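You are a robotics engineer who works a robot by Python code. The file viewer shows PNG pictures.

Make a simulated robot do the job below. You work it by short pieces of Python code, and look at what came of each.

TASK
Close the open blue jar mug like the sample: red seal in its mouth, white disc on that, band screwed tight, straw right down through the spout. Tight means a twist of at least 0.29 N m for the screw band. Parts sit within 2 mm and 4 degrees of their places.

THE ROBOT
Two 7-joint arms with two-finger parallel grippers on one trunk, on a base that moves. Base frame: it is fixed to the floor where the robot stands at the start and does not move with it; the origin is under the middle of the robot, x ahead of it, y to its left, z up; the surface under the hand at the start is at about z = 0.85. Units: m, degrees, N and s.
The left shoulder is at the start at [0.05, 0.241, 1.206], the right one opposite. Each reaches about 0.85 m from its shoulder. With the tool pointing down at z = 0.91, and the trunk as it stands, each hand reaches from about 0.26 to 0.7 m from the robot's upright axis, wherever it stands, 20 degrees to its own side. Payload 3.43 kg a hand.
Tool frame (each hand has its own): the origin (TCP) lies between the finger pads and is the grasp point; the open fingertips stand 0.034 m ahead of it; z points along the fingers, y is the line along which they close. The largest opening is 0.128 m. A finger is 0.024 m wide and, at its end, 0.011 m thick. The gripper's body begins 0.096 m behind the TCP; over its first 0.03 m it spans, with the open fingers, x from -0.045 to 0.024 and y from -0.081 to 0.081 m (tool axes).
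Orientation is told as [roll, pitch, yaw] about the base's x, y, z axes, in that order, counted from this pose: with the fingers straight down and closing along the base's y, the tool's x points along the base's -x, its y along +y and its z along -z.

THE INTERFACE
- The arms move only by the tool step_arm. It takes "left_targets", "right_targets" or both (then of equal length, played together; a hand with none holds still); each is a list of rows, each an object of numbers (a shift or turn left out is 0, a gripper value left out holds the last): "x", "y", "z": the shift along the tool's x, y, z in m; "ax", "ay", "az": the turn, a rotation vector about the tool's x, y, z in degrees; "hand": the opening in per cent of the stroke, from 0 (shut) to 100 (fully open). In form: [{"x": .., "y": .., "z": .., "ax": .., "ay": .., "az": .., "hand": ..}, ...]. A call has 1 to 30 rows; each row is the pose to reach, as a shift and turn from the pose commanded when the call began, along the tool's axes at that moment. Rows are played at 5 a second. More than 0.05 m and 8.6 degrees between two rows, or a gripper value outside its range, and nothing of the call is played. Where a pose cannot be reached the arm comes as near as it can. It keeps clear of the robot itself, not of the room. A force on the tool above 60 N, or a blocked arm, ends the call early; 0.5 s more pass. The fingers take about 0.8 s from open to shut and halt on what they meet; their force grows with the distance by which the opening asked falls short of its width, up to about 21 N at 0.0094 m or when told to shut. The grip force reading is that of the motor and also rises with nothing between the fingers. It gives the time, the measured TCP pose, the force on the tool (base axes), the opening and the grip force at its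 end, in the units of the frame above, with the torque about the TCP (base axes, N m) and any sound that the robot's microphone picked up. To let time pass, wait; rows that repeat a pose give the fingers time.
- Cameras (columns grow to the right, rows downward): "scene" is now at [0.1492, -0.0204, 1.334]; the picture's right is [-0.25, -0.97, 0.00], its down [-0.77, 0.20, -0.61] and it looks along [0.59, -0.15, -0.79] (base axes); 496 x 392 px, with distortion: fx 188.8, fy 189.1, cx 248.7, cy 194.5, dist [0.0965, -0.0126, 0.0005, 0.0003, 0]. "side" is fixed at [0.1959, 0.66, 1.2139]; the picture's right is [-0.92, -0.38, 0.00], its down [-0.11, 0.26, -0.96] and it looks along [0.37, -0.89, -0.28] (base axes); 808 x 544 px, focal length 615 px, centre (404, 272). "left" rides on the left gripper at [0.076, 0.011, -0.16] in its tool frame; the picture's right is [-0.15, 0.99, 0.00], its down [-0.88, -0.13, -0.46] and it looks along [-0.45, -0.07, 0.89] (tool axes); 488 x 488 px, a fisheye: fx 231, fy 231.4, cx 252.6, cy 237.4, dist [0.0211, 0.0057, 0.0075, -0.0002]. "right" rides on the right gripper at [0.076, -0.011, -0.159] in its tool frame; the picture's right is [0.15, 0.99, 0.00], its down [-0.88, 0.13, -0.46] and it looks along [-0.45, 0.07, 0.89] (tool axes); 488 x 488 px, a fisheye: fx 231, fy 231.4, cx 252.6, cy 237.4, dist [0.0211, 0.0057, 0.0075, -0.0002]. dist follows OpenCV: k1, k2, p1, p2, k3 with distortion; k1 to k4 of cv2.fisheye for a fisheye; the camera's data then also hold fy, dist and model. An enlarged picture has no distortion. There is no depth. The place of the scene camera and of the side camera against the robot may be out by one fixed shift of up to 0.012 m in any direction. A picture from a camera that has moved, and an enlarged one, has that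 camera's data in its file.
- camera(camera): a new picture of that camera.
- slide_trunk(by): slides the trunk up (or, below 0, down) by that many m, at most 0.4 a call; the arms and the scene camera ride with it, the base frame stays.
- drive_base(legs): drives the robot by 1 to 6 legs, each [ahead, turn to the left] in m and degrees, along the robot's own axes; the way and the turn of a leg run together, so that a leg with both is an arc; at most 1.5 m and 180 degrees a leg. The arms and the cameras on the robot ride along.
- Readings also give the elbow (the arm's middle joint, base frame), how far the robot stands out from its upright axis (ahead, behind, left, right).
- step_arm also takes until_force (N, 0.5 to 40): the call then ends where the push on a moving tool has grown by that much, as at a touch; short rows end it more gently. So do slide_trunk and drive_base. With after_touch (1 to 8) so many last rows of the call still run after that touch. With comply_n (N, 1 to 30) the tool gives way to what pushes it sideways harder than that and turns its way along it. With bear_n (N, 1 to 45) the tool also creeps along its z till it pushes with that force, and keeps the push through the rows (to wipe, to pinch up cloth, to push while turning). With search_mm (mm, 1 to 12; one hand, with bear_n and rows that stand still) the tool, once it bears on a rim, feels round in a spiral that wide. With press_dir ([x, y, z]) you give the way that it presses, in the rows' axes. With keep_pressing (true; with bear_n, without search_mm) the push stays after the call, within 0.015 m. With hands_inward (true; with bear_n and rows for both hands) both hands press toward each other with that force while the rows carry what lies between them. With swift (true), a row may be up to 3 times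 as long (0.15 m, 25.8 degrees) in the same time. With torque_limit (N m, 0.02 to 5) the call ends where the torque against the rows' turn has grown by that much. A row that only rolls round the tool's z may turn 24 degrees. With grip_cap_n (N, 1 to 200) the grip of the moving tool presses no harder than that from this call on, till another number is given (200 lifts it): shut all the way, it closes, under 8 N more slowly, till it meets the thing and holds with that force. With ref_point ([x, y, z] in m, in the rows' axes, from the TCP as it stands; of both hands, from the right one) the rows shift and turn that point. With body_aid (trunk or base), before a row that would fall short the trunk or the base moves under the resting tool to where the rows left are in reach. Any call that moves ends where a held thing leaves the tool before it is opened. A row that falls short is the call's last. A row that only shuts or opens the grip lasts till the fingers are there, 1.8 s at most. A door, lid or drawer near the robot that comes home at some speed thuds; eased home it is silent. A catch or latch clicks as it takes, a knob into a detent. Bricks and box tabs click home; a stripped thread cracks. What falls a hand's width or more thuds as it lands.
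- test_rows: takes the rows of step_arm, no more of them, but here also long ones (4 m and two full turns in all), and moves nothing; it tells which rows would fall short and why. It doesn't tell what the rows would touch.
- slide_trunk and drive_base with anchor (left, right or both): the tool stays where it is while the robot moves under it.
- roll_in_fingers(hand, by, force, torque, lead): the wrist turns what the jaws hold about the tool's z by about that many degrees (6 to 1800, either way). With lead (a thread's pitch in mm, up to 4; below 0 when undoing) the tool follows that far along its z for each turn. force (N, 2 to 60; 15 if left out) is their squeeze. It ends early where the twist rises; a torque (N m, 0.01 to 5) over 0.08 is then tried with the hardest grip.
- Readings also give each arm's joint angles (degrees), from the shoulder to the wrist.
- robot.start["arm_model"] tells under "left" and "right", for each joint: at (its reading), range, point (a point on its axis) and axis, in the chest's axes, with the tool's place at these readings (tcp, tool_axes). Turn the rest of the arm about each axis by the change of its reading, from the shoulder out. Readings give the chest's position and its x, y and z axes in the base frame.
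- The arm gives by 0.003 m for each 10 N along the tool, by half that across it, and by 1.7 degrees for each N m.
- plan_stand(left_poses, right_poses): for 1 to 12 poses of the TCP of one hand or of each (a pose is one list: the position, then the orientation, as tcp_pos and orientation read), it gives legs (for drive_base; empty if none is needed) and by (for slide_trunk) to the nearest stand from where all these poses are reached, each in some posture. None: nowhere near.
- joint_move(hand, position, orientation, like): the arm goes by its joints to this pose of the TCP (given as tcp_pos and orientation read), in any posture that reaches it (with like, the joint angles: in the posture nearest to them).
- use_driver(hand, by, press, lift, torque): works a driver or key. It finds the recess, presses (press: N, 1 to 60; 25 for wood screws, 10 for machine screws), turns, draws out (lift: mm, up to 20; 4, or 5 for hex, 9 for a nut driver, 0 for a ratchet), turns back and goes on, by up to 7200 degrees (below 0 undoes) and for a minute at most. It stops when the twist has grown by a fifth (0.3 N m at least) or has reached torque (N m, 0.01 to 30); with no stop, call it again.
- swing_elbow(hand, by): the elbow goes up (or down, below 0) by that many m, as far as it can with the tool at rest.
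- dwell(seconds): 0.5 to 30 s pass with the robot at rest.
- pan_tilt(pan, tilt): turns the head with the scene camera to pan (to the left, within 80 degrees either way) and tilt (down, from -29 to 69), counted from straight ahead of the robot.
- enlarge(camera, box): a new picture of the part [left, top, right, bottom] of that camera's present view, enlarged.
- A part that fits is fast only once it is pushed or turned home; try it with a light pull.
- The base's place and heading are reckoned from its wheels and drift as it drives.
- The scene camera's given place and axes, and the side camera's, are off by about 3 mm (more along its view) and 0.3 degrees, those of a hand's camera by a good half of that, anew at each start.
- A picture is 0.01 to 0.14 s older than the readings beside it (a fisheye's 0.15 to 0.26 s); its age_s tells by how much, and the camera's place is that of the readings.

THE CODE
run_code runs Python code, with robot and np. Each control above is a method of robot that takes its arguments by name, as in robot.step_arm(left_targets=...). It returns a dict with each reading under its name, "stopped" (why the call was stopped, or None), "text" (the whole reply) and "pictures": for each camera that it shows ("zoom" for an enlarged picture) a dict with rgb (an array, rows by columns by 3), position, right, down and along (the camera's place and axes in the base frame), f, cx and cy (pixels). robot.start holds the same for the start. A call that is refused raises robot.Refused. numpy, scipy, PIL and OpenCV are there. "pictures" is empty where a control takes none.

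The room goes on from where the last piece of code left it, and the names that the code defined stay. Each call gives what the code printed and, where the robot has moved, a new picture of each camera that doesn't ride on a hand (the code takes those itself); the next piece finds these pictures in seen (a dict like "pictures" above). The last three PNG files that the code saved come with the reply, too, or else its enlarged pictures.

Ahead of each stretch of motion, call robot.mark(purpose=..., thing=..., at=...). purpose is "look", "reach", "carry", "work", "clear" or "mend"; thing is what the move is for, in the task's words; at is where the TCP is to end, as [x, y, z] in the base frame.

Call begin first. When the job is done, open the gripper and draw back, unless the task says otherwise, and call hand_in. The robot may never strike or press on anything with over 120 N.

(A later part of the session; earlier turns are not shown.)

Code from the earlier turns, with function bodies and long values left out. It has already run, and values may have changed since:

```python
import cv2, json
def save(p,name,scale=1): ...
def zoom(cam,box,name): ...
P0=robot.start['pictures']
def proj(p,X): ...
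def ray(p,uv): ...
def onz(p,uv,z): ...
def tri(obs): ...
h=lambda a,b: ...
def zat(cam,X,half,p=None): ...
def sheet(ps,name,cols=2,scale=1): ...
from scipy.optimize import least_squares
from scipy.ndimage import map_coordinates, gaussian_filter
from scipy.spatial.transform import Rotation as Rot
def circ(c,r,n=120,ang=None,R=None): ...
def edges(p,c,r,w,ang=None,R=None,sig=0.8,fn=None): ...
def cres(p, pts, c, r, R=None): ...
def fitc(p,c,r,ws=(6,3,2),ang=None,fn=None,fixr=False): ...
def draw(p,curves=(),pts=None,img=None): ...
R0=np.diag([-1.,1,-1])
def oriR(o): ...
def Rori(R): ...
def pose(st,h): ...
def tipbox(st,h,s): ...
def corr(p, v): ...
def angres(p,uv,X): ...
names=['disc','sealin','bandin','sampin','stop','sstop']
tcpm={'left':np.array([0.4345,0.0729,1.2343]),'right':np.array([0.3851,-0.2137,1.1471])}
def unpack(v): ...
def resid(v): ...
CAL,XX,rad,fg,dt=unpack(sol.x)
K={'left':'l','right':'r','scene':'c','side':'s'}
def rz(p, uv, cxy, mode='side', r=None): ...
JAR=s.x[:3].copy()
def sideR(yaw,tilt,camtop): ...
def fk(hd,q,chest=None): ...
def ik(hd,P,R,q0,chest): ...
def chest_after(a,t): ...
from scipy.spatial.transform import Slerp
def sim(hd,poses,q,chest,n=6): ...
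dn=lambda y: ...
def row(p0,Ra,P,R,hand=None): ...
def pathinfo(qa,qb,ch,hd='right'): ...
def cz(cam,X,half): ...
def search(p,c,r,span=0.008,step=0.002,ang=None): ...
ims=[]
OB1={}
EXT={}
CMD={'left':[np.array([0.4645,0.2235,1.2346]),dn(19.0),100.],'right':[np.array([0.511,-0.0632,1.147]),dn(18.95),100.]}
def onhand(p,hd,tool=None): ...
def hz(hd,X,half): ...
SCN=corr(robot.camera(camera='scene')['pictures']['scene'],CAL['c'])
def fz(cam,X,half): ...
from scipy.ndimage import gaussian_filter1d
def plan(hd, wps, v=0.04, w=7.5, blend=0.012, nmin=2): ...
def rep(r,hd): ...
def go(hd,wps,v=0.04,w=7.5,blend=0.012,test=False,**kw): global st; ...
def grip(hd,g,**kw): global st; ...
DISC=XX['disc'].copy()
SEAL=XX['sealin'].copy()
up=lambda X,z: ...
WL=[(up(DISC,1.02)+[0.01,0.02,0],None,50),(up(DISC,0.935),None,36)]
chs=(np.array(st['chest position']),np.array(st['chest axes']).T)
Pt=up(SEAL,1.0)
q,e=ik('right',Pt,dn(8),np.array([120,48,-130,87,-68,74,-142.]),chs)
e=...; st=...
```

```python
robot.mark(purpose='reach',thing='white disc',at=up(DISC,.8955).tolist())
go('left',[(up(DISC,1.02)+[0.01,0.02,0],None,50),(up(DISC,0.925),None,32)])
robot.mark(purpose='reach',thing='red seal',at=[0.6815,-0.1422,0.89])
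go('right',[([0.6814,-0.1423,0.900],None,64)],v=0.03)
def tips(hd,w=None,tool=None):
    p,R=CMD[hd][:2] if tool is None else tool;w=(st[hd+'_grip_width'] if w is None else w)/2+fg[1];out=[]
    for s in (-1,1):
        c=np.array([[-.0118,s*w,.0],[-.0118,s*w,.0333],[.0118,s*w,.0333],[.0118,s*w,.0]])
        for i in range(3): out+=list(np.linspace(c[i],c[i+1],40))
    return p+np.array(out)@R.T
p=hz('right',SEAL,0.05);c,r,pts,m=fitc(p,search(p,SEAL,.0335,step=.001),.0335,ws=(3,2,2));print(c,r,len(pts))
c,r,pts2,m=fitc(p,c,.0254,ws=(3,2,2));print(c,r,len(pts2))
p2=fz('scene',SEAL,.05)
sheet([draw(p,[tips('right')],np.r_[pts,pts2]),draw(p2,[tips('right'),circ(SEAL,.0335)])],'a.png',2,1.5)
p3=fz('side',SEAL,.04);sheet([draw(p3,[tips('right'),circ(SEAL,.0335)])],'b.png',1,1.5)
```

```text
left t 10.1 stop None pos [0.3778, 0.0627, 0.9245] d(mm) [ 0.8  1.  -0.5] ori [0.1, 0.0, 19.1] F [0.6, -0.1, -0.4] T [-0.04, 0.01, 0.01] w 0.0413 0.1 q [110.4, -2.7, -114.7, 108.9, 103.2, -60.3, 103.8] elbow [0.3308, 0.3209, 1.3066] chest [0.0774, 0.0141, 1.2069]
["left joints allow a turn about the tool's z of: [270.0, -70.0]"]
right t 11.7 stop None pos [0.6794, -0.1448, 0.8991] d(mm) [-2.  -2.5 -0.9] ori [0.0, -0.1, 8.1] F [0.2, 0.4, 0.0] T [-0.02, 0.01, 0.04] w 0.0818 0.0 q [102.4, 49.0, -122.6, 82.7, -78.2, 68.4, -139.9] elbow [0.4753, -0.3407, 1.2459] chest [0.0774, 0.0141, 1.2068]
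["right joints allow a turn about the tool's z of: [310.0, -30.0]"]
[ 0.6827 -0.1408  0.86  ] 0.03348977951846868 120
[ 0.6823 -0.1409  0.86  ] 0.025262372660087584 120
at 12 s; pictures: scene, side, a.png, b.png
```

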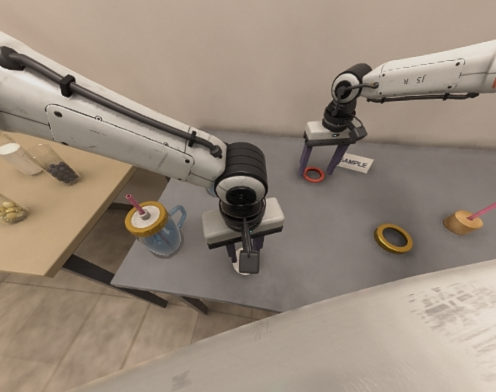

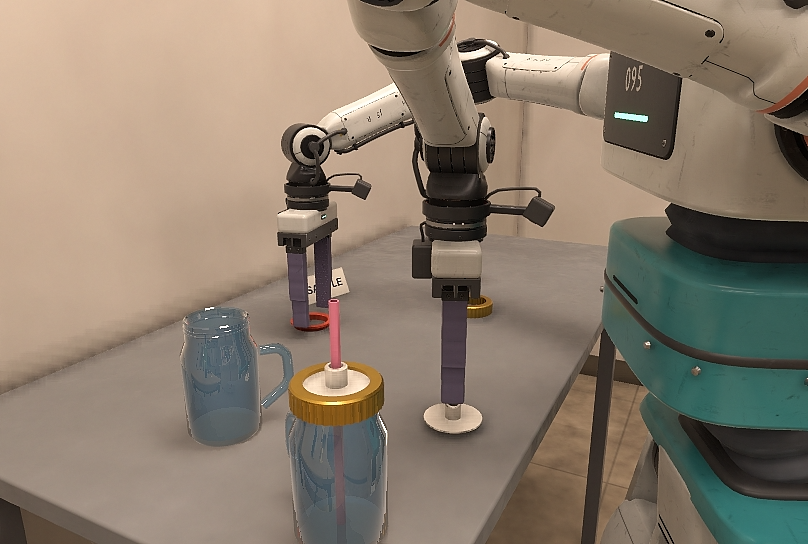

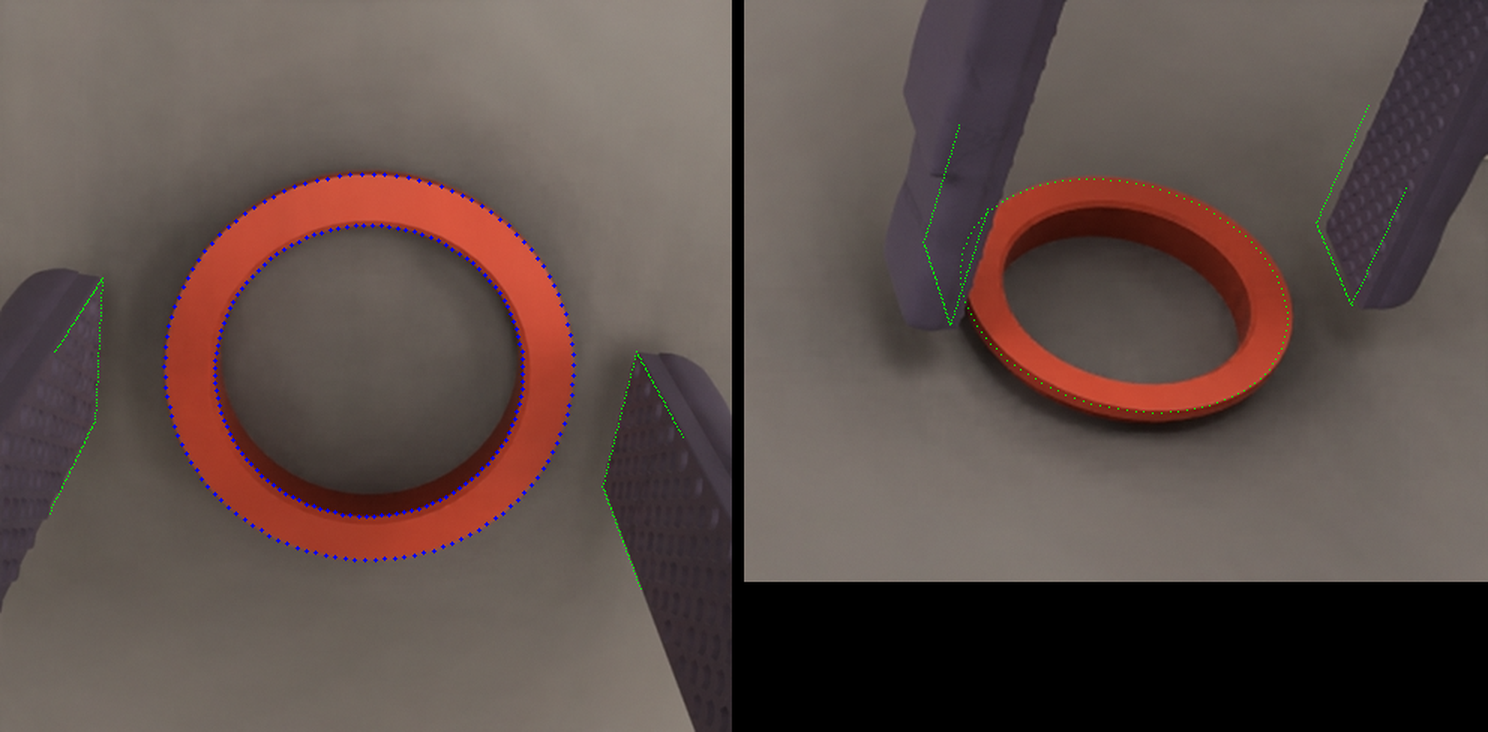

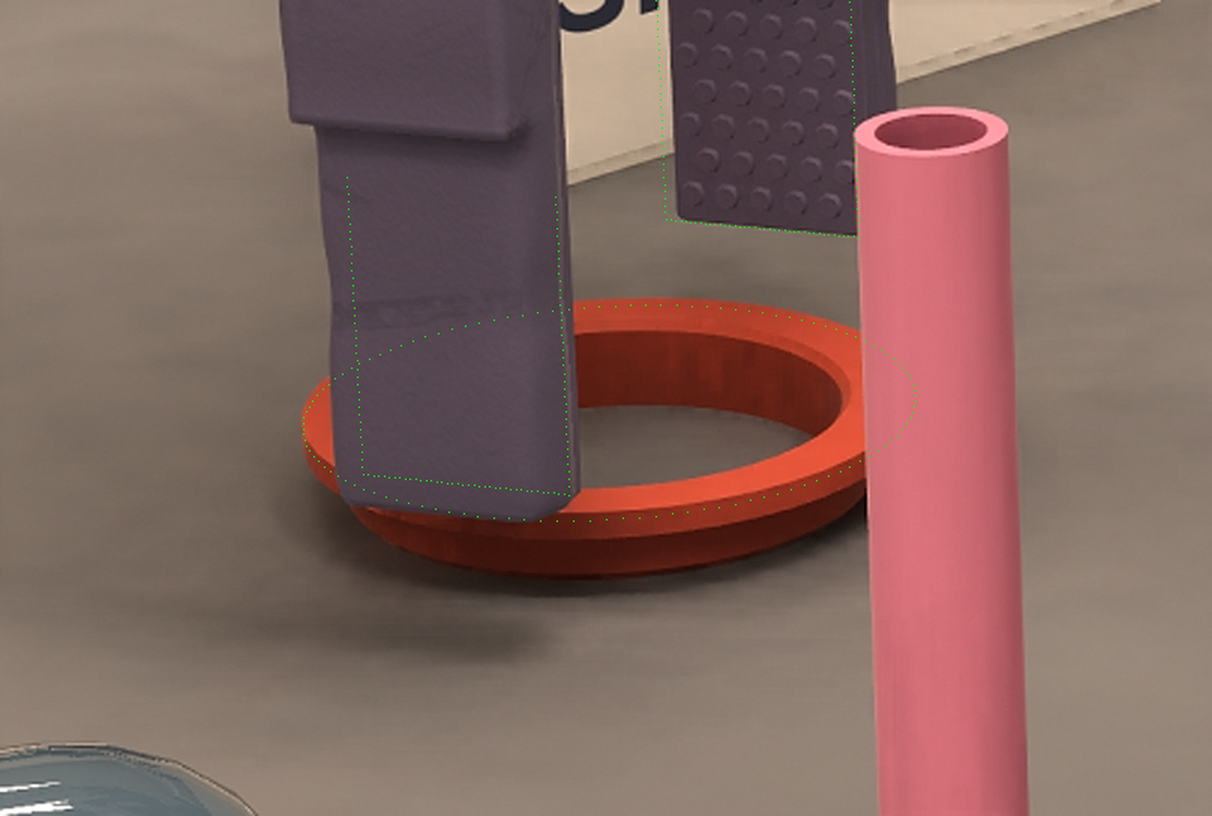

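```python
go('right',[([0.6823,-0.1408,0.890],None,None)],v=0.01)
grip('right',0,grip_cap_n=10)
def fit3(p,c,r,ang=None,span=.004):
    # centre of a circle of known radius, with its range from its size
    c,r1,pts,m=fitc(p,search(p,c,r,span=span,step=.0007,ang=ang),r,ws=(4,2,2),ang=ang)
    return p['position']+(c-p['position'])*r/r1,pts,c
p=hz('right',SEAL,0.05);c,pts,c0=fit3(p,up(SEAL,.861),.0335);print(c,c0,len(pts))
sheet([draw(p,[tips('right')],pts)],'a.png',1,1.5)
p3=fz('side',SEAL,.04);sheet([draw(p3,[tips('right'),circ(up(SEAL,.8607),.0335)])],'b.png',1,1.5)
```

```text
right t 12.8 stop None pos [0.6819, -0.1418, 0.8896] d(mm) [-0.4 -1.  -0.4] ori [0.0, -0.1, 8.1] F [0.4, 0.6, -0.1] T [-0.02, 0.0, -0.05] w 0.0818 0.2 q [101.0, 48.1, -122.4, 81.5, -78.4, 67.4, -140.1] elbow [0.4809, -0.3332, 1.2357] chest [0.0775, 0.0141, 1.2068]
["right joints allow a turn about the tool's z of: [310.0, -30.0]"]
right t 14.4 stop None pos [0.6819, -0.142, 0.8894] d(mm) [-0.4 -1.2 -0.6] ori [0.0, -0.1, 8.1] F [0.0, -0.2, 0.4] T [0.05, 0.0, -0.02] w 0.0665 10.2 q [101.0, 48.2, -122.5, 81.5, -78.4, 67.4, -140.1] elbow [0.4822, -0.3352, 1.2351] chest [0.0774, 0.0141, 1.2068]
["right joints allow a turn about the tool's z of: [310.0, -30.0]"]
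[ 0.6817 -0.141   0.8611] [ 0.6817 -0.141   0.861 ] 117
at 14 s; pictures: scene, side, a.png, b.png
```

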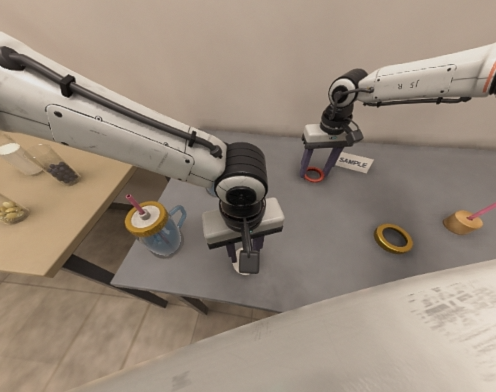

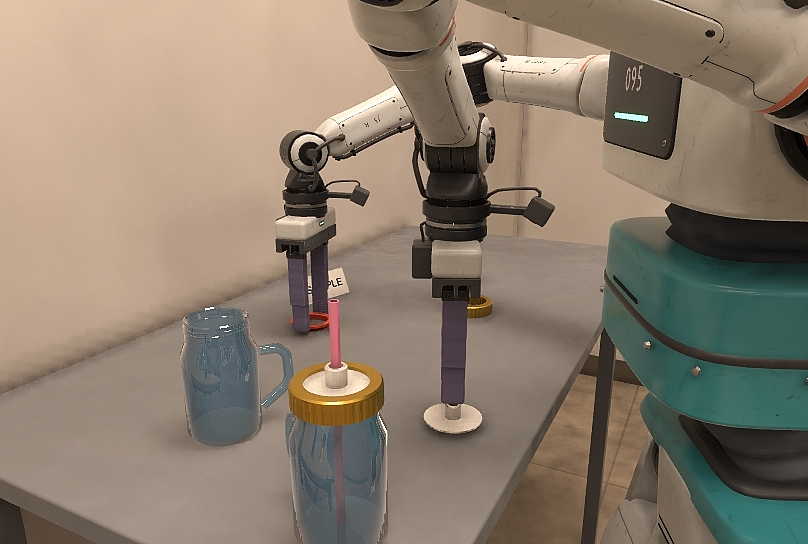

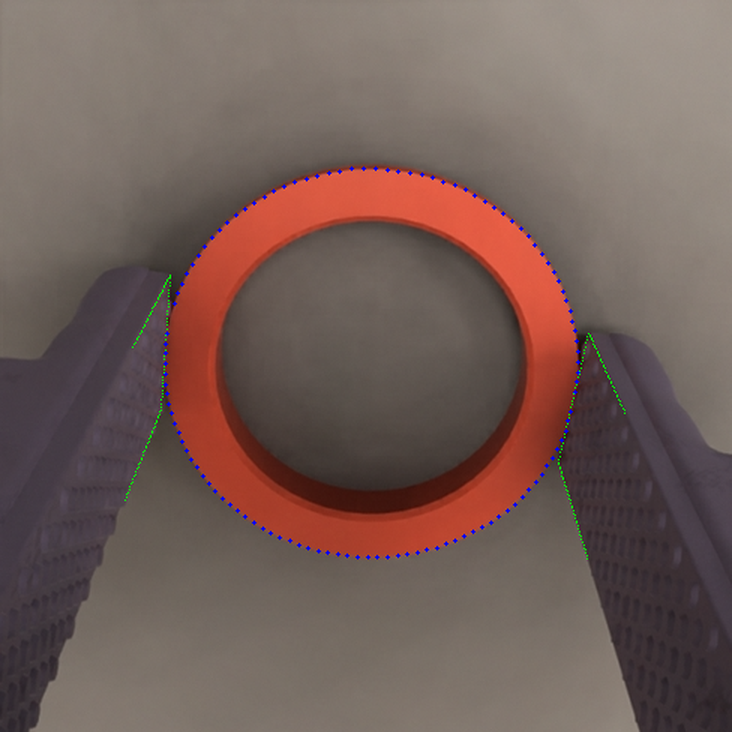

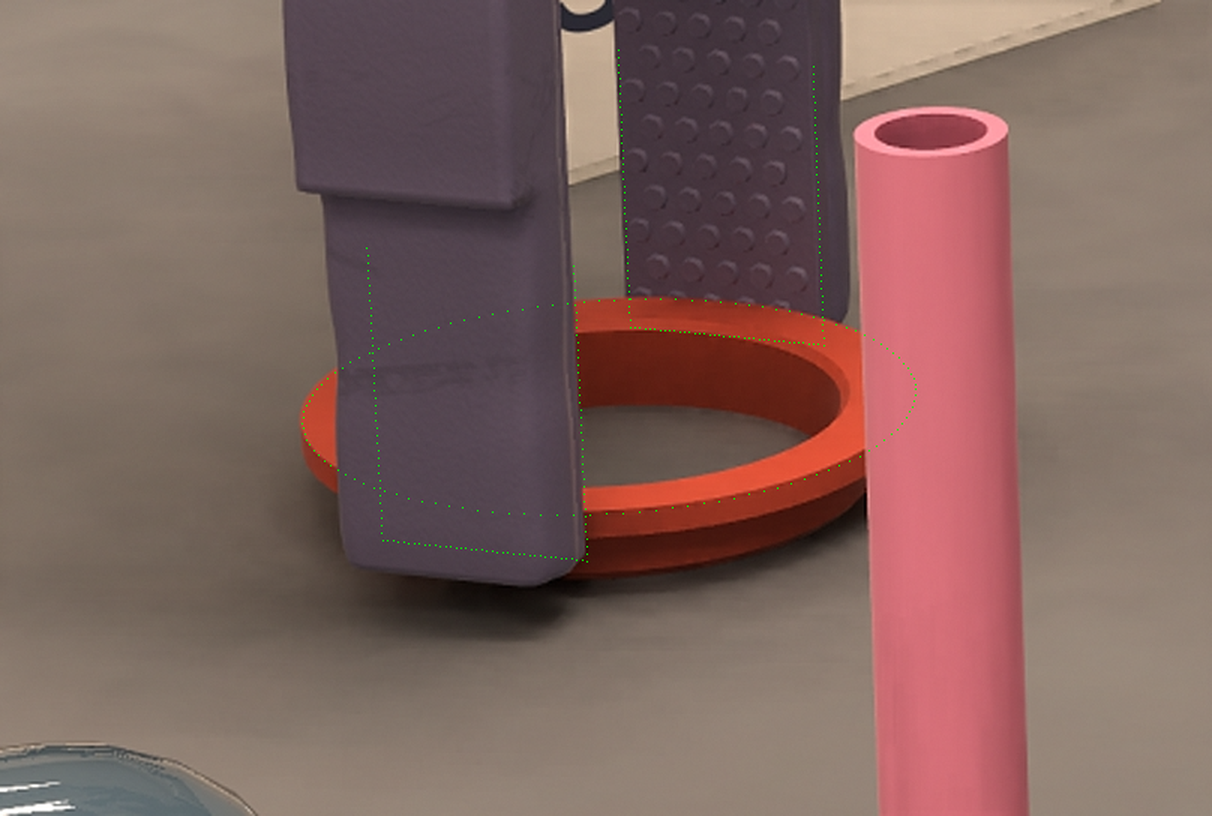

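```python
offS=CMD['right'][1].T@(c-CMD['right'][0]);print(offS)
Rj=dn(25);Pj=JAR-Rj@offS+[0.0003,0.0007,0]
robot.mark(purpose='carry',thing='red seal',at=up(Pj,1.0165).tolist())
W=[(up(CMD['right'][0],0.94),None,None),([0.635,0.06,1.06],dn(22),None),(up(Pj,1.055),Rj,None),(up(Pj,1.030),None,None)]
go('right',W,test=True)
go('right',W,v=0.035,blend=0.015)
p=hz('right',up(JAR,1.0),0.055);c,pts,c0=fit3(p,CMD['right'][0]+Rj@offS,.0335);print(Rj.T@(c-CMD['right'][0]),len(pts))
p2=fz('scene',up(JAR,.99),.045);p3=fz('side',up(JAR,.99),.04)
cs=up(JAR,1.001)
sheet([draw(p,[circ(JAR-[0,0,.037],.0403)],pts),draw(p2,[circ(cs,.0335),circ(JAR,.0318)])],'a.png',2,1.6)
sheet([draw(p3,[circ(cs,.0335),circ(JAR,.0318)])],'b.png',1,1.6)
```

```text
[ 0.0007 -0.0001  0.0289]
13 every row is in reach
right t 16.6 stop stopped in row 8 (right hand): the held thing left the tool; the commanded pose is now the measured one pos [0.6489, -0.0071, 1.019] d(mm) [0. 0. 0.] ori [-0.1, -0.2, 17.3] F [-0.3, 1.3, -0.2] T [0.0, 0.0, 0.0] w 0.0439 0.0 q [112.1, 32.9, -115.6, 82.0, -69.9, 80.2, -135.3] elbow [0.4923, -0.2608, 1.3001] chest [0.0786, 0.0146, 1.2059]
["right joints allow a turn about the tool's z of: [320.0, -40.0]", 'heard: thud', 'stopped in row 8 (right hand): the held thing left the tool; the commanded pose is now the measured one']
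[-0.0006 -0.0044  0.0286] 17
at 17 s; pictures: scene, side, a.png, b.png
```

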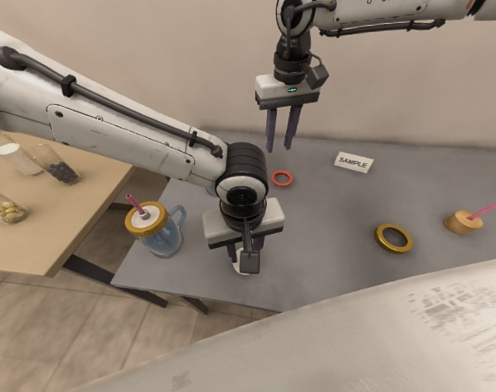

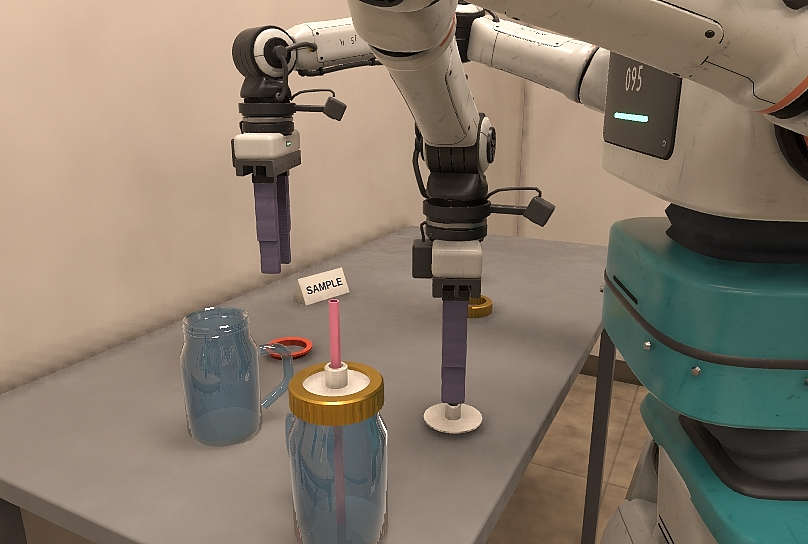

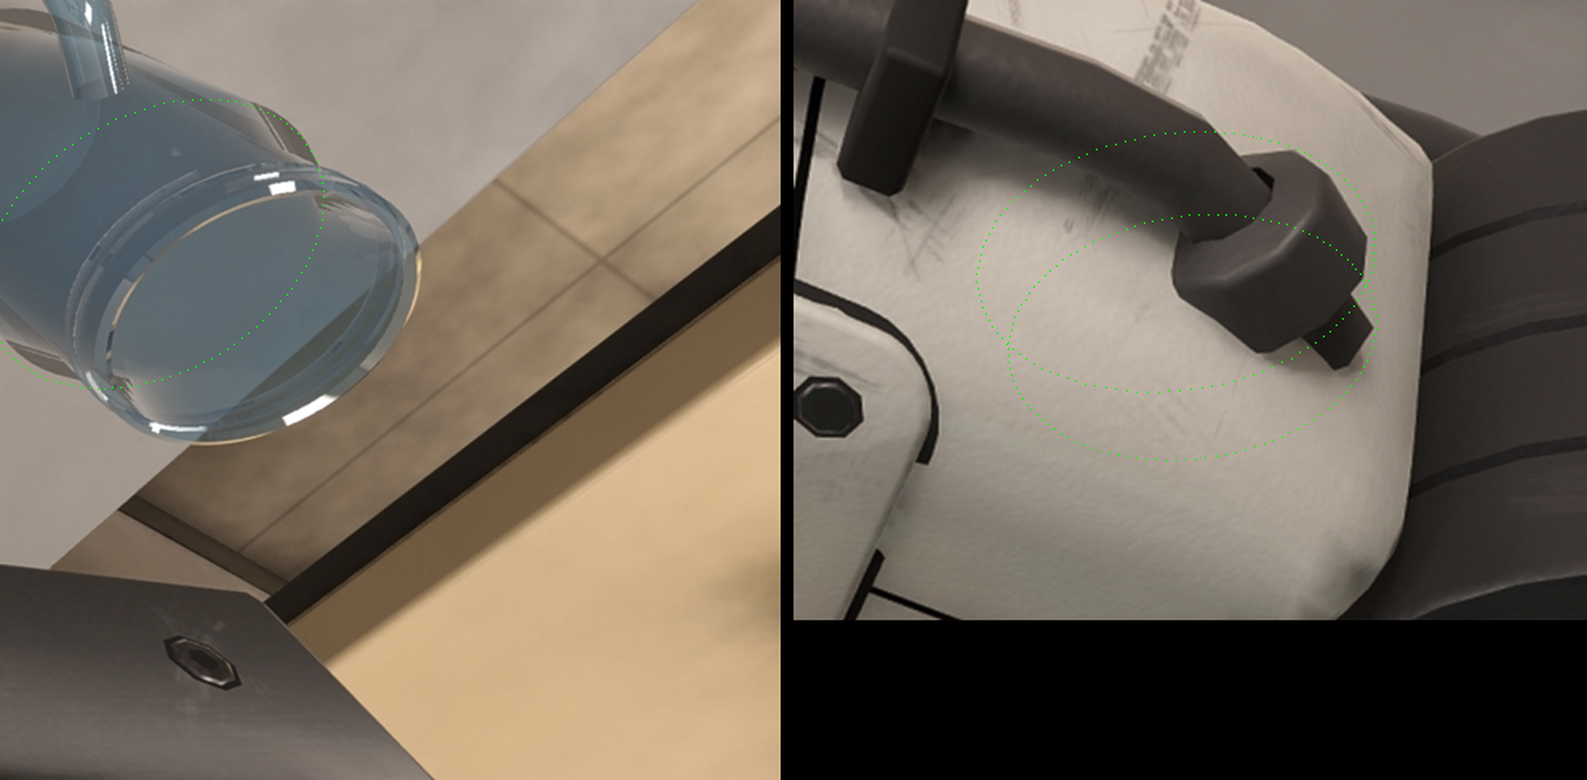

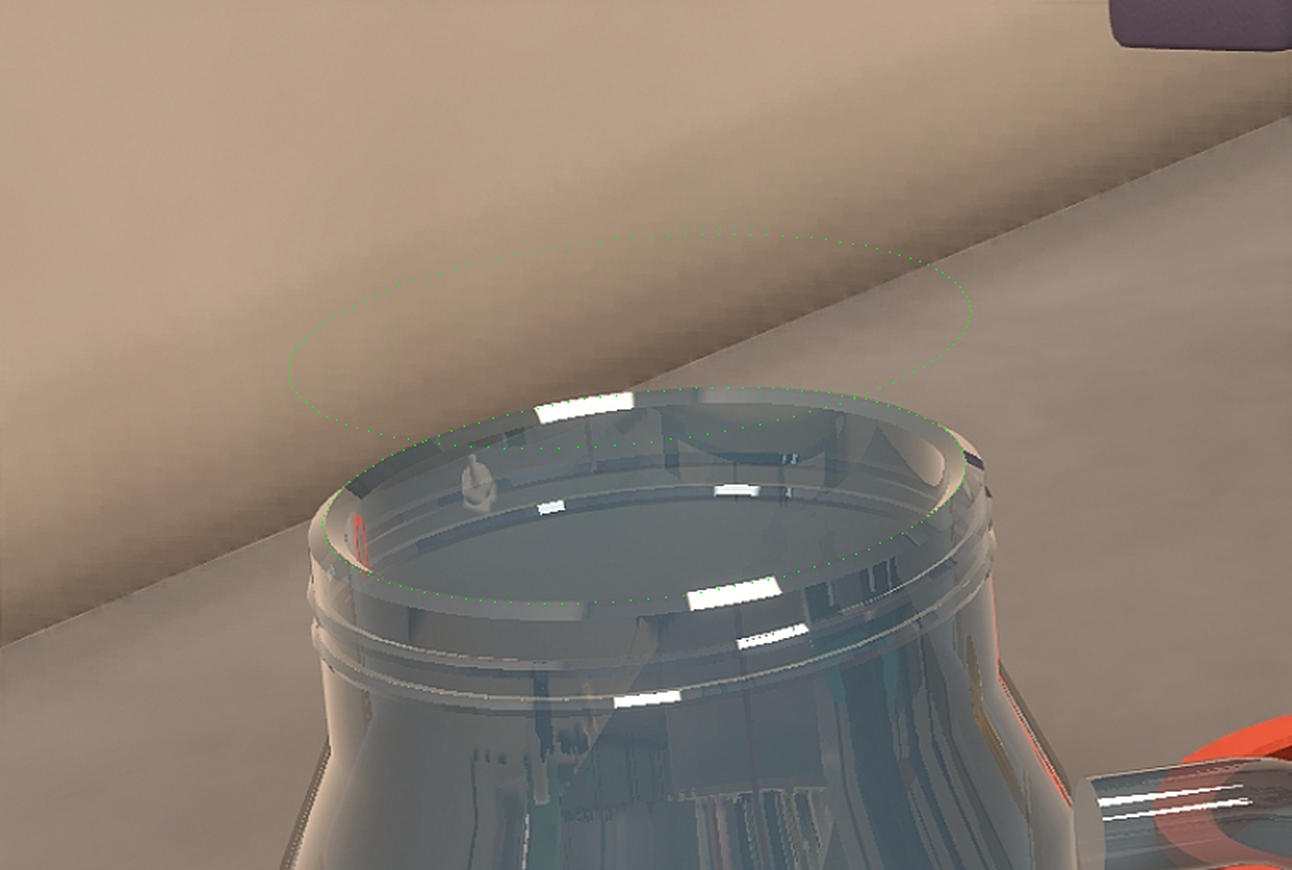

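```python
S2=onz(SCN,(282,178),.8607)[0];print(S2)
p3=fz('side',S2,.04);p2=fz('scene',S2,.045);p=hz('right',S2,.05)
c,pts,c0=fit3(p,S2,.0335);print(c,c0,len(pts))
c2,pts2,c20=fit3(p2,S2,.0335);print(c2,c20,len(pts2))
sheet([draw(p,[],pts),draw(p2)],'a.png',2,1.6);sheet([draw(p3,[circ(c20,.0335)])],'b.png',1,1.6)
p4=fz('side',CMD['right'][0]-[0,0,.02],.04);p5=fz('scene',CMD['right'][0]-[0,0,.02],.04);sheet([p4,p5],'c.png',2,1.2)
```

```text
[ 0.6565 -0.0367  0.8607]
[ 0.6562 -0.0356  0.8598] [ 0.6559 -0.0356  0.8607] 120
[ 0.6565 -0.036   0.8619] [ 0.6576 -0.0362  0.8607] 120
at 19 s; pictures: a.png, b.png, c.png
```

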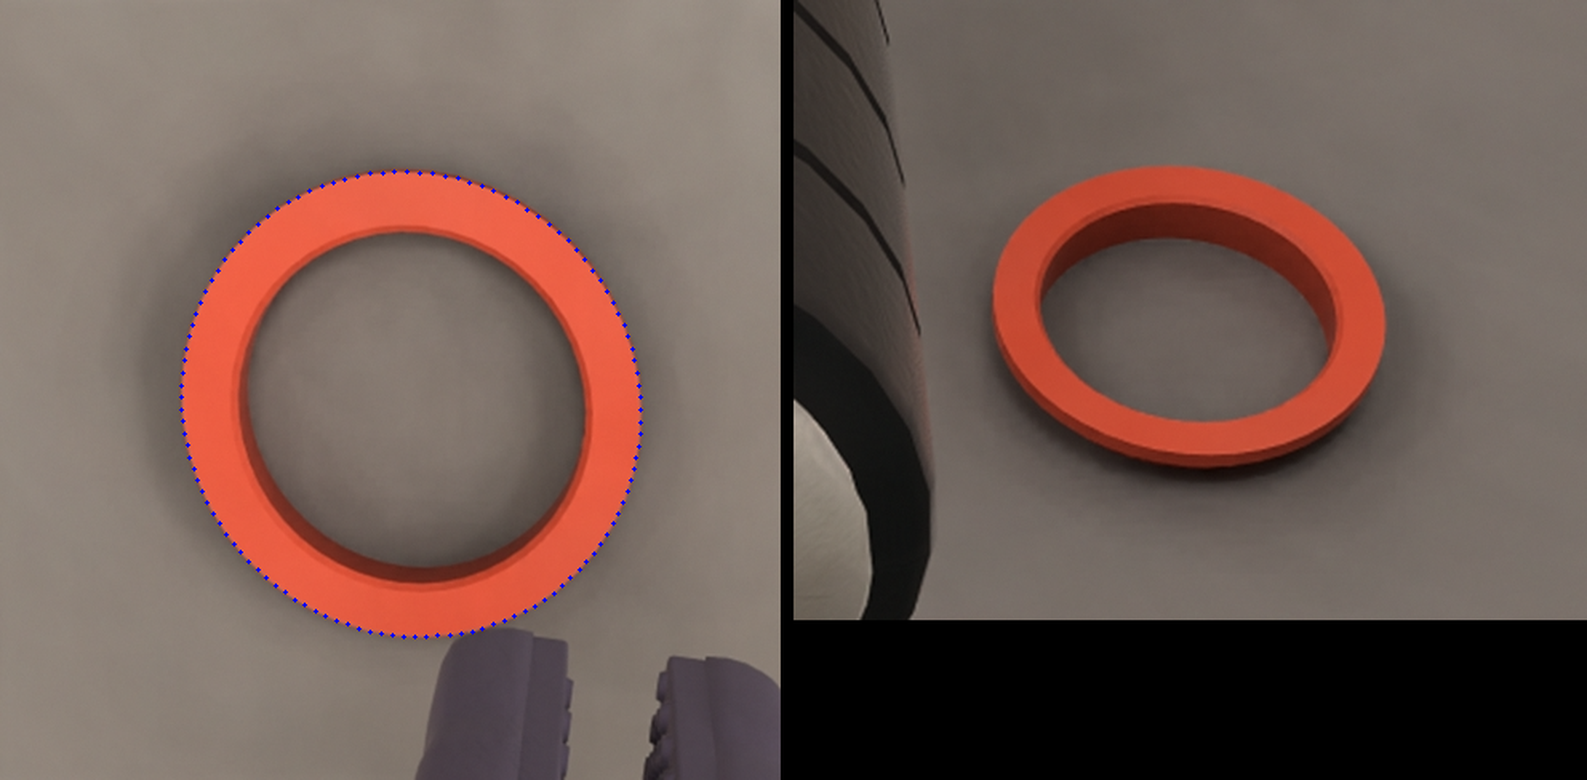

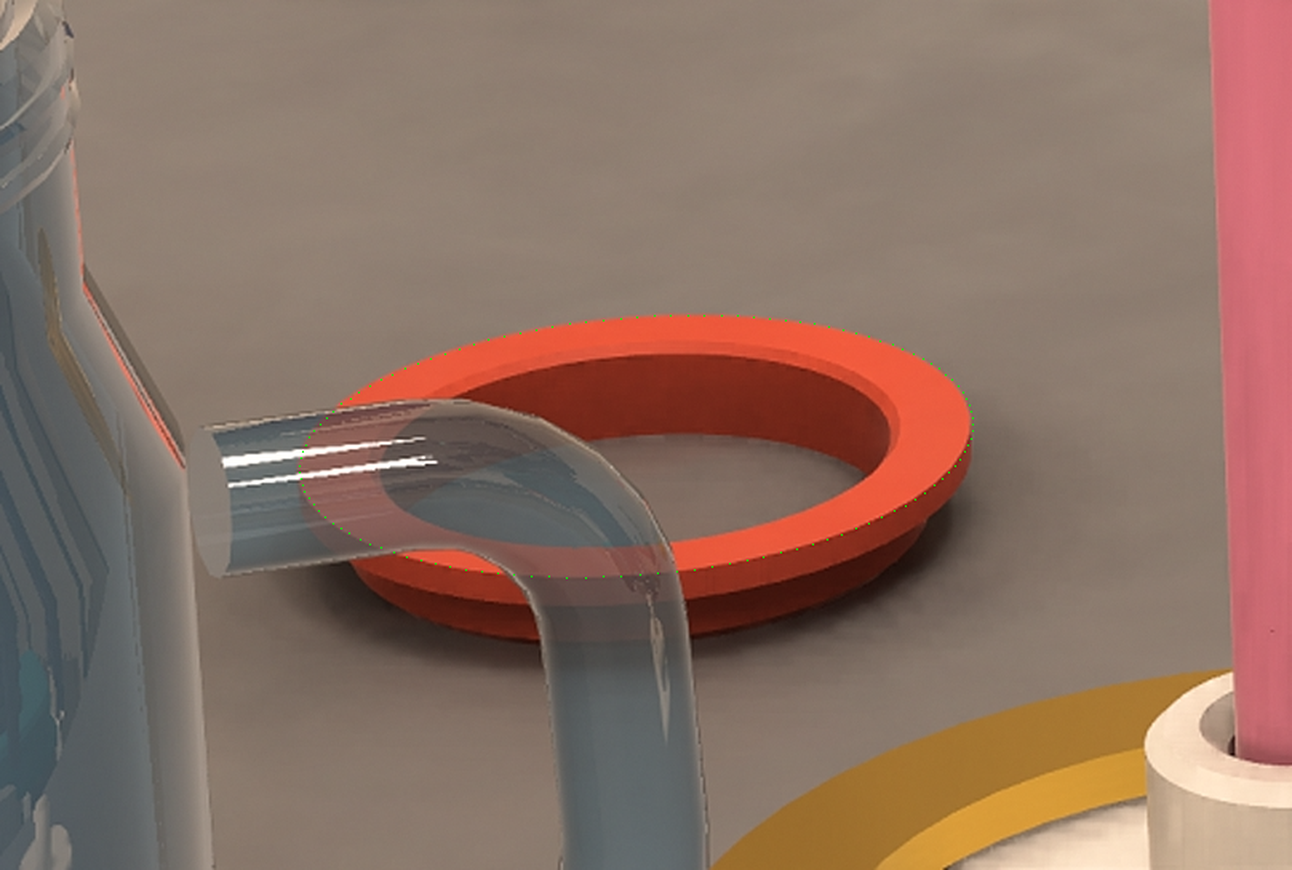

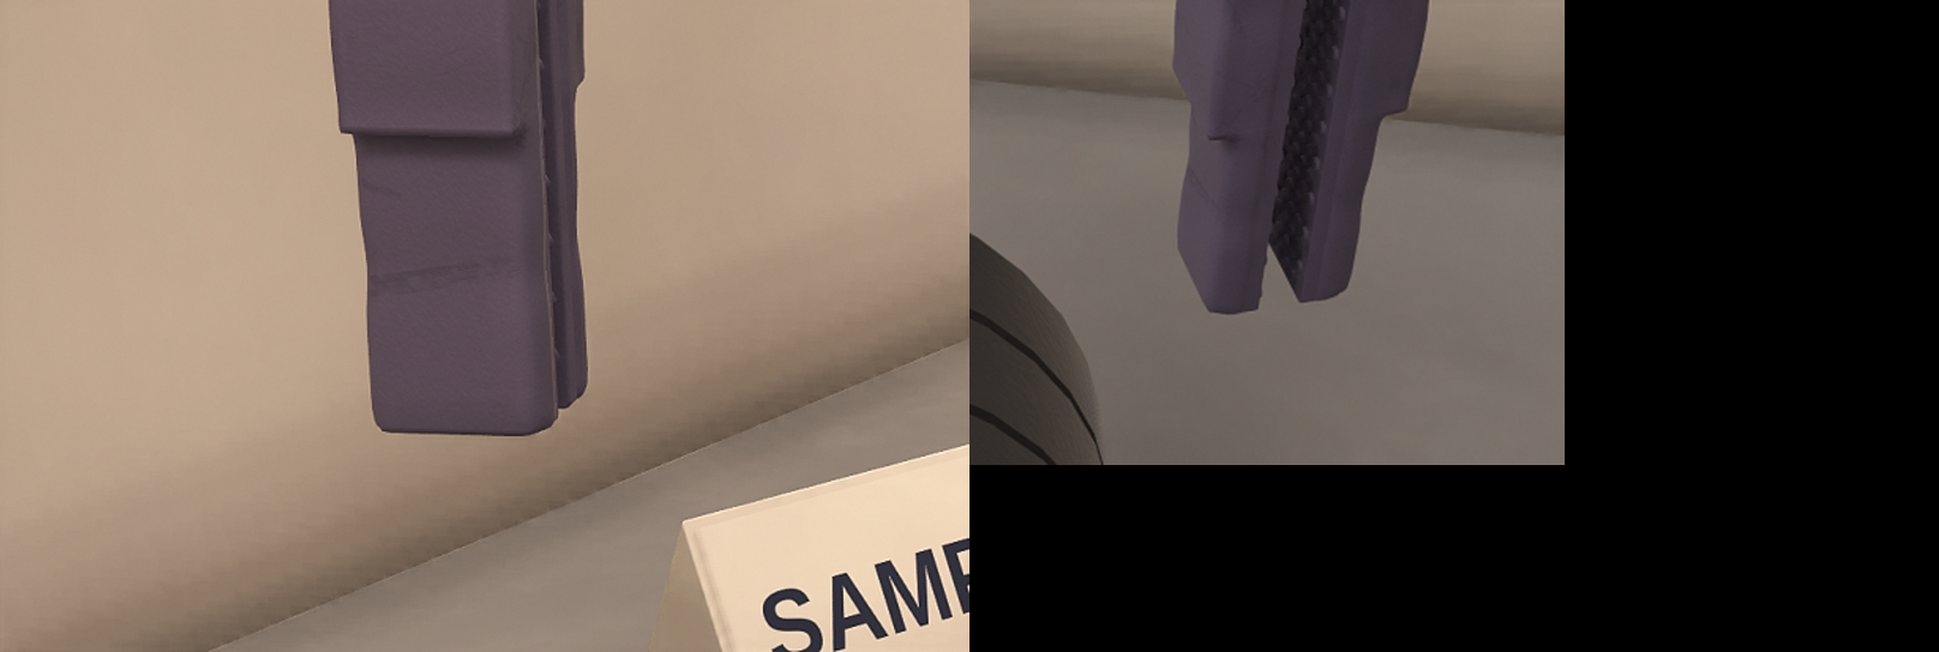

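```python
SEAL=np.array([0.6572,-0.0361,0.8607])
robot.mark(purpose='mend',thing='red seal',at=up(SEAL,.8865).tolist())
go('right',[([0.6562,-0.0356,0.94],dn(17.3),64),([0.6562,-0.0356,0.897],None,64)],v=0.03,grip_cap_n=200)
p=hz('right',SEAL,.05);c,pts,c0=fit3(p,SEAL,.0335);print(c,c0,len(pts))
p3=fz('side',SEAL,.045);p2=fz('scene',SEAL,.05)
sheet([draw(p,[tips('right')],pts),draw(p2,[tips('right'),circ(SEAL,.0335)])],'a.png',2,1.5);sheet([draw(p3,[tips('right'),circ(SEAL,.0335)])],'b.png',1,1.5)
```

```text
right t 20.4 stop None pos [0.6581, -0.0365, 0.8971] d(mm) [ 1.9 -0.9  0.1] ori [-0.2, -0.1, 17.6] F [0.3, 0.3, -0.4] T [0.0, 0.01, 0.01] w 0.082 0.0 q [100.6, 35.1, -120.6, 81.7, -77.2, 67.6, -136.7] elbow [0.5017, -0.2681, 1.2461] chest [0.0787, 0.0143, 1.2059]
["right joints allow a turn about the tool's z of: [310.0, -30.0]"]
[ 0.6545 -0.036   0.8592] [ 0.654  -0.0362  0.8607] 120
at 20 s; pictures: scene, side, a.png, b.png
```

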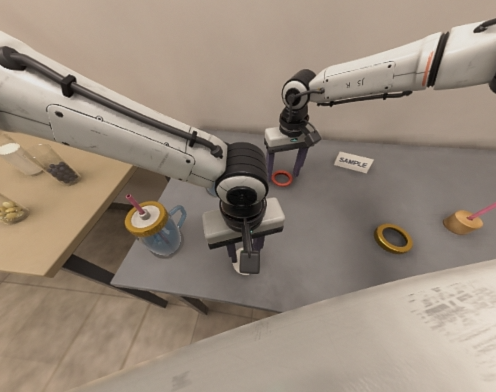

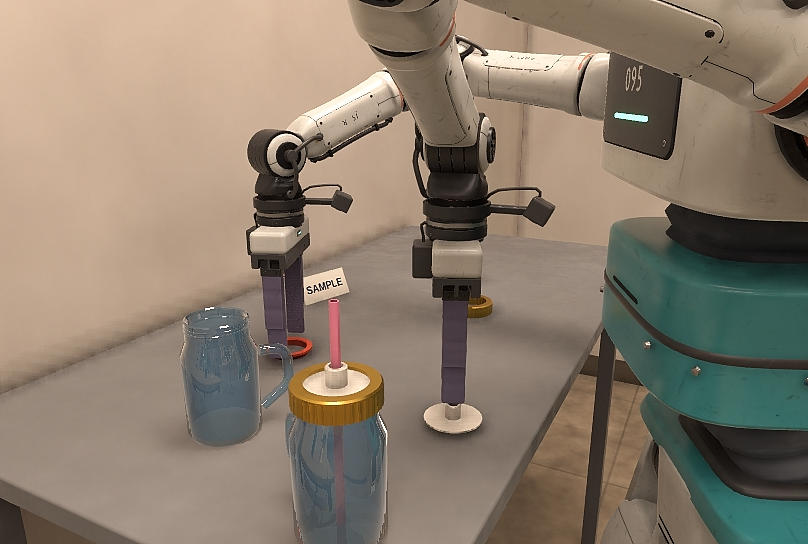

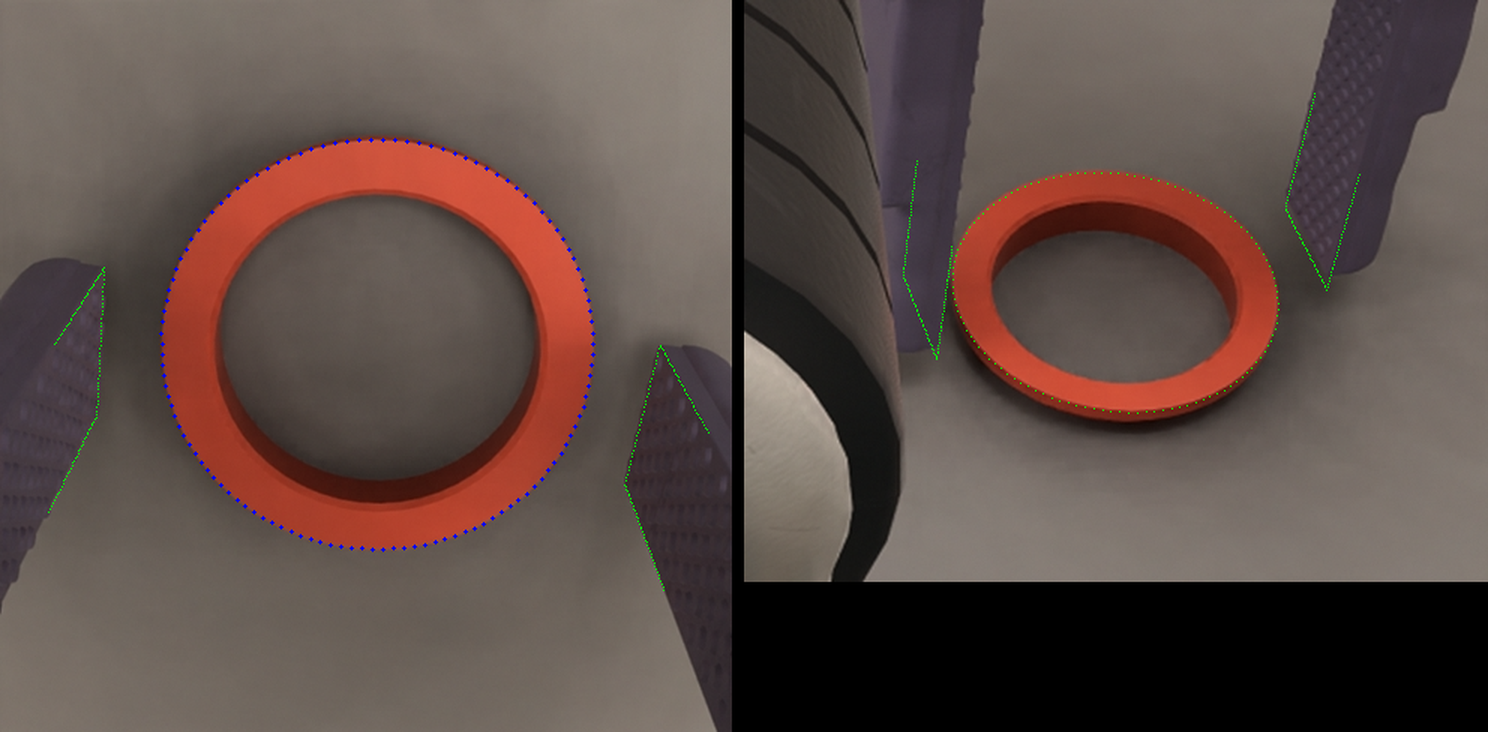

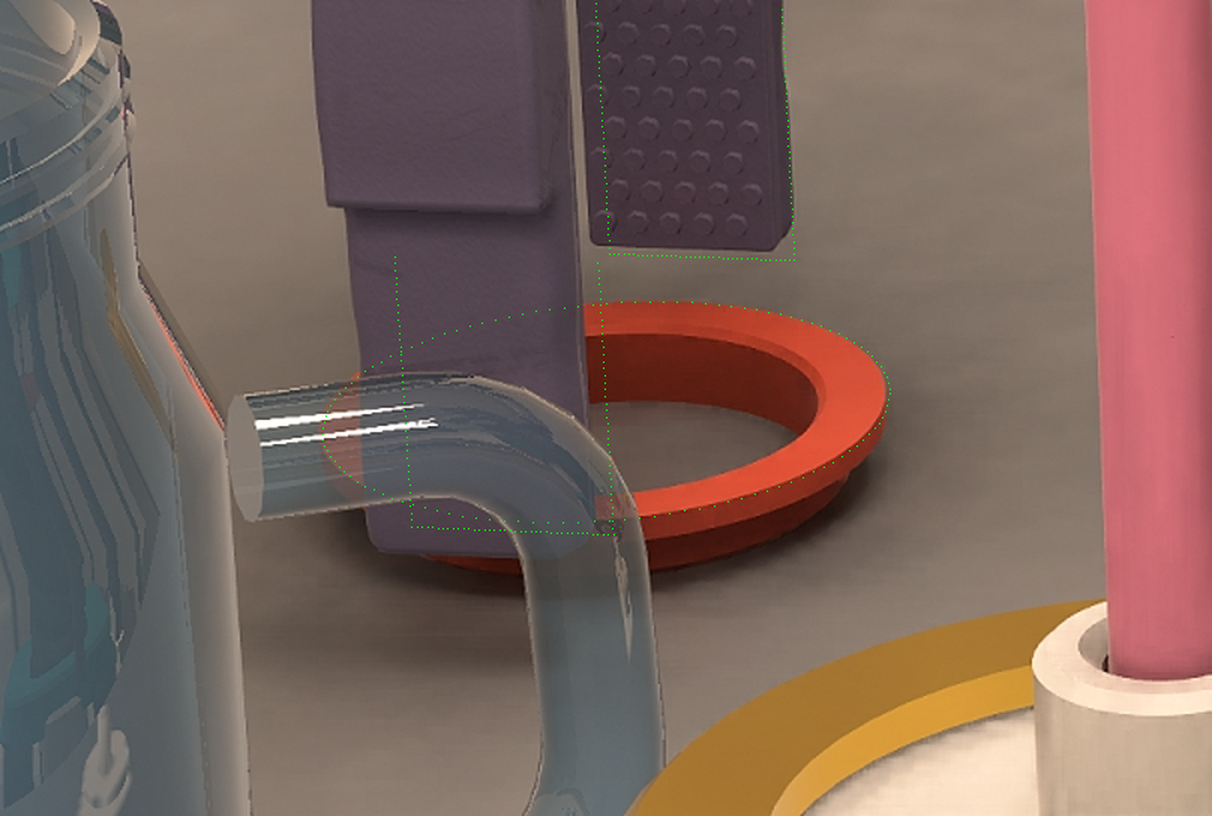

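```python
CMD['right'][0]=CMD['right'][0]+[0.0024,0,0.0007];CMD['right'][1]=oriR([-0.1,-0.05,17.5])
go('right',[(up(SEAL,.8862),dn(17.5),None)],v=0.01)
grip('right',0)
def held(hd,off,r,half=.05,ang=None):
    P,R=CMD[hd][:2];X=P+R@np.array(off);p=hz(hd,X,half);c,pts,c0=fit3(p,X,r,ang=ang)
    s=least_squares(lambda v:cres(p,pts,v[:3],r,Rot.from_rotvec([v[3],v[4],0]).as_matrix()),np.r_[c,1e-3,1e-3],x_scale=[1e-3]*3+[.02]*2,diff_step=[1e-5]*3+[1e-1]*2)
    o=R.T@(c-P);print('in tool',o*1000,len(pts),'tilt',np.degrees(s.x[3:]).round(1));return o,draw(p,[],pts)
o,i1=held('right',[0,0,.0255],.0335)
go('right',[(up(SEAL,.901),None,None)],v=0.012)
o,i2=held('right',[0,0,.0255],.0335)
sheet([i1,i2],'a.png',2,1.5)
p3=fz('side',SEAL+[0,0,.01],.045);sheet([draw(p3,[circ(SEAL+[0,0,.0148],.0335)])],'b.png',1,1.5)
```

```text
right t 21.5 stop None pos [0.6544, -0.0352, 0.8868] d(mm) [-2.8  0.9  0.6] ori [-0.1, -0.1, 17.4] F [0.4, 0.4, -0.8] T [0.0, 0.0, -0.01] w 0.082 0.1 q [99.5, 35.1, -120.9, 82.0, -78.0, 66.4, -136.2] elbow [0.5033, -0.2674, 1.2408] chest [0.0788, 0.0143, 1.2059]
["right joints allow a turn about the tool's z of: [310.0, -30.0]"]
right t 22.6 stop None pos [0.6551, -0.0358, 0.886] d(mm) [-2.1  0.3 -0.2] ori [0.0, -0.1, 17.5] F [-0.8, 0.0, 0.1] T [-0.04, 0.04, -0.02] w 0.0651 20.7 q [99.5, 35.2, -120.9, 82.1, -78.0, 66.4, -136.2] elbow [0.5052, -0.2662, 1.2429] chest [0.0787, 0.0143, 1.2059]
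["right joints allow a turn about the tool's z of: [310.0, -30.0]"]
in tool [-1.1259 -0.1712 26.165 ] 107 tilt [0.5 0. ]
right t 23.7 stop None pos [0.6555, -0.0376, 0.8999] d(mm) [-1.7 -1.5 -1.1] ori [-0.2, -0.1, 17.4] F [-0.2, 0.1, 0.0] T [0.0, -0.03, 0.0] w 0.0651 20.9 q [101.0, 35.7, -120.2, 82.7, -77.5, 68.0, -136.2] elbow [0.5068, -0.2717, 1.2469] chest [0.0787, 0.0143, 1.2059]
["right joints allow a turn about the tool's z of: [310.0, -30.0]"]
in tool [-1.1335 -0.16   26.2149] 108 tilt [ 0.4 -0. ]
at 24 s; pictures: scene, side, a.png, b.png
```

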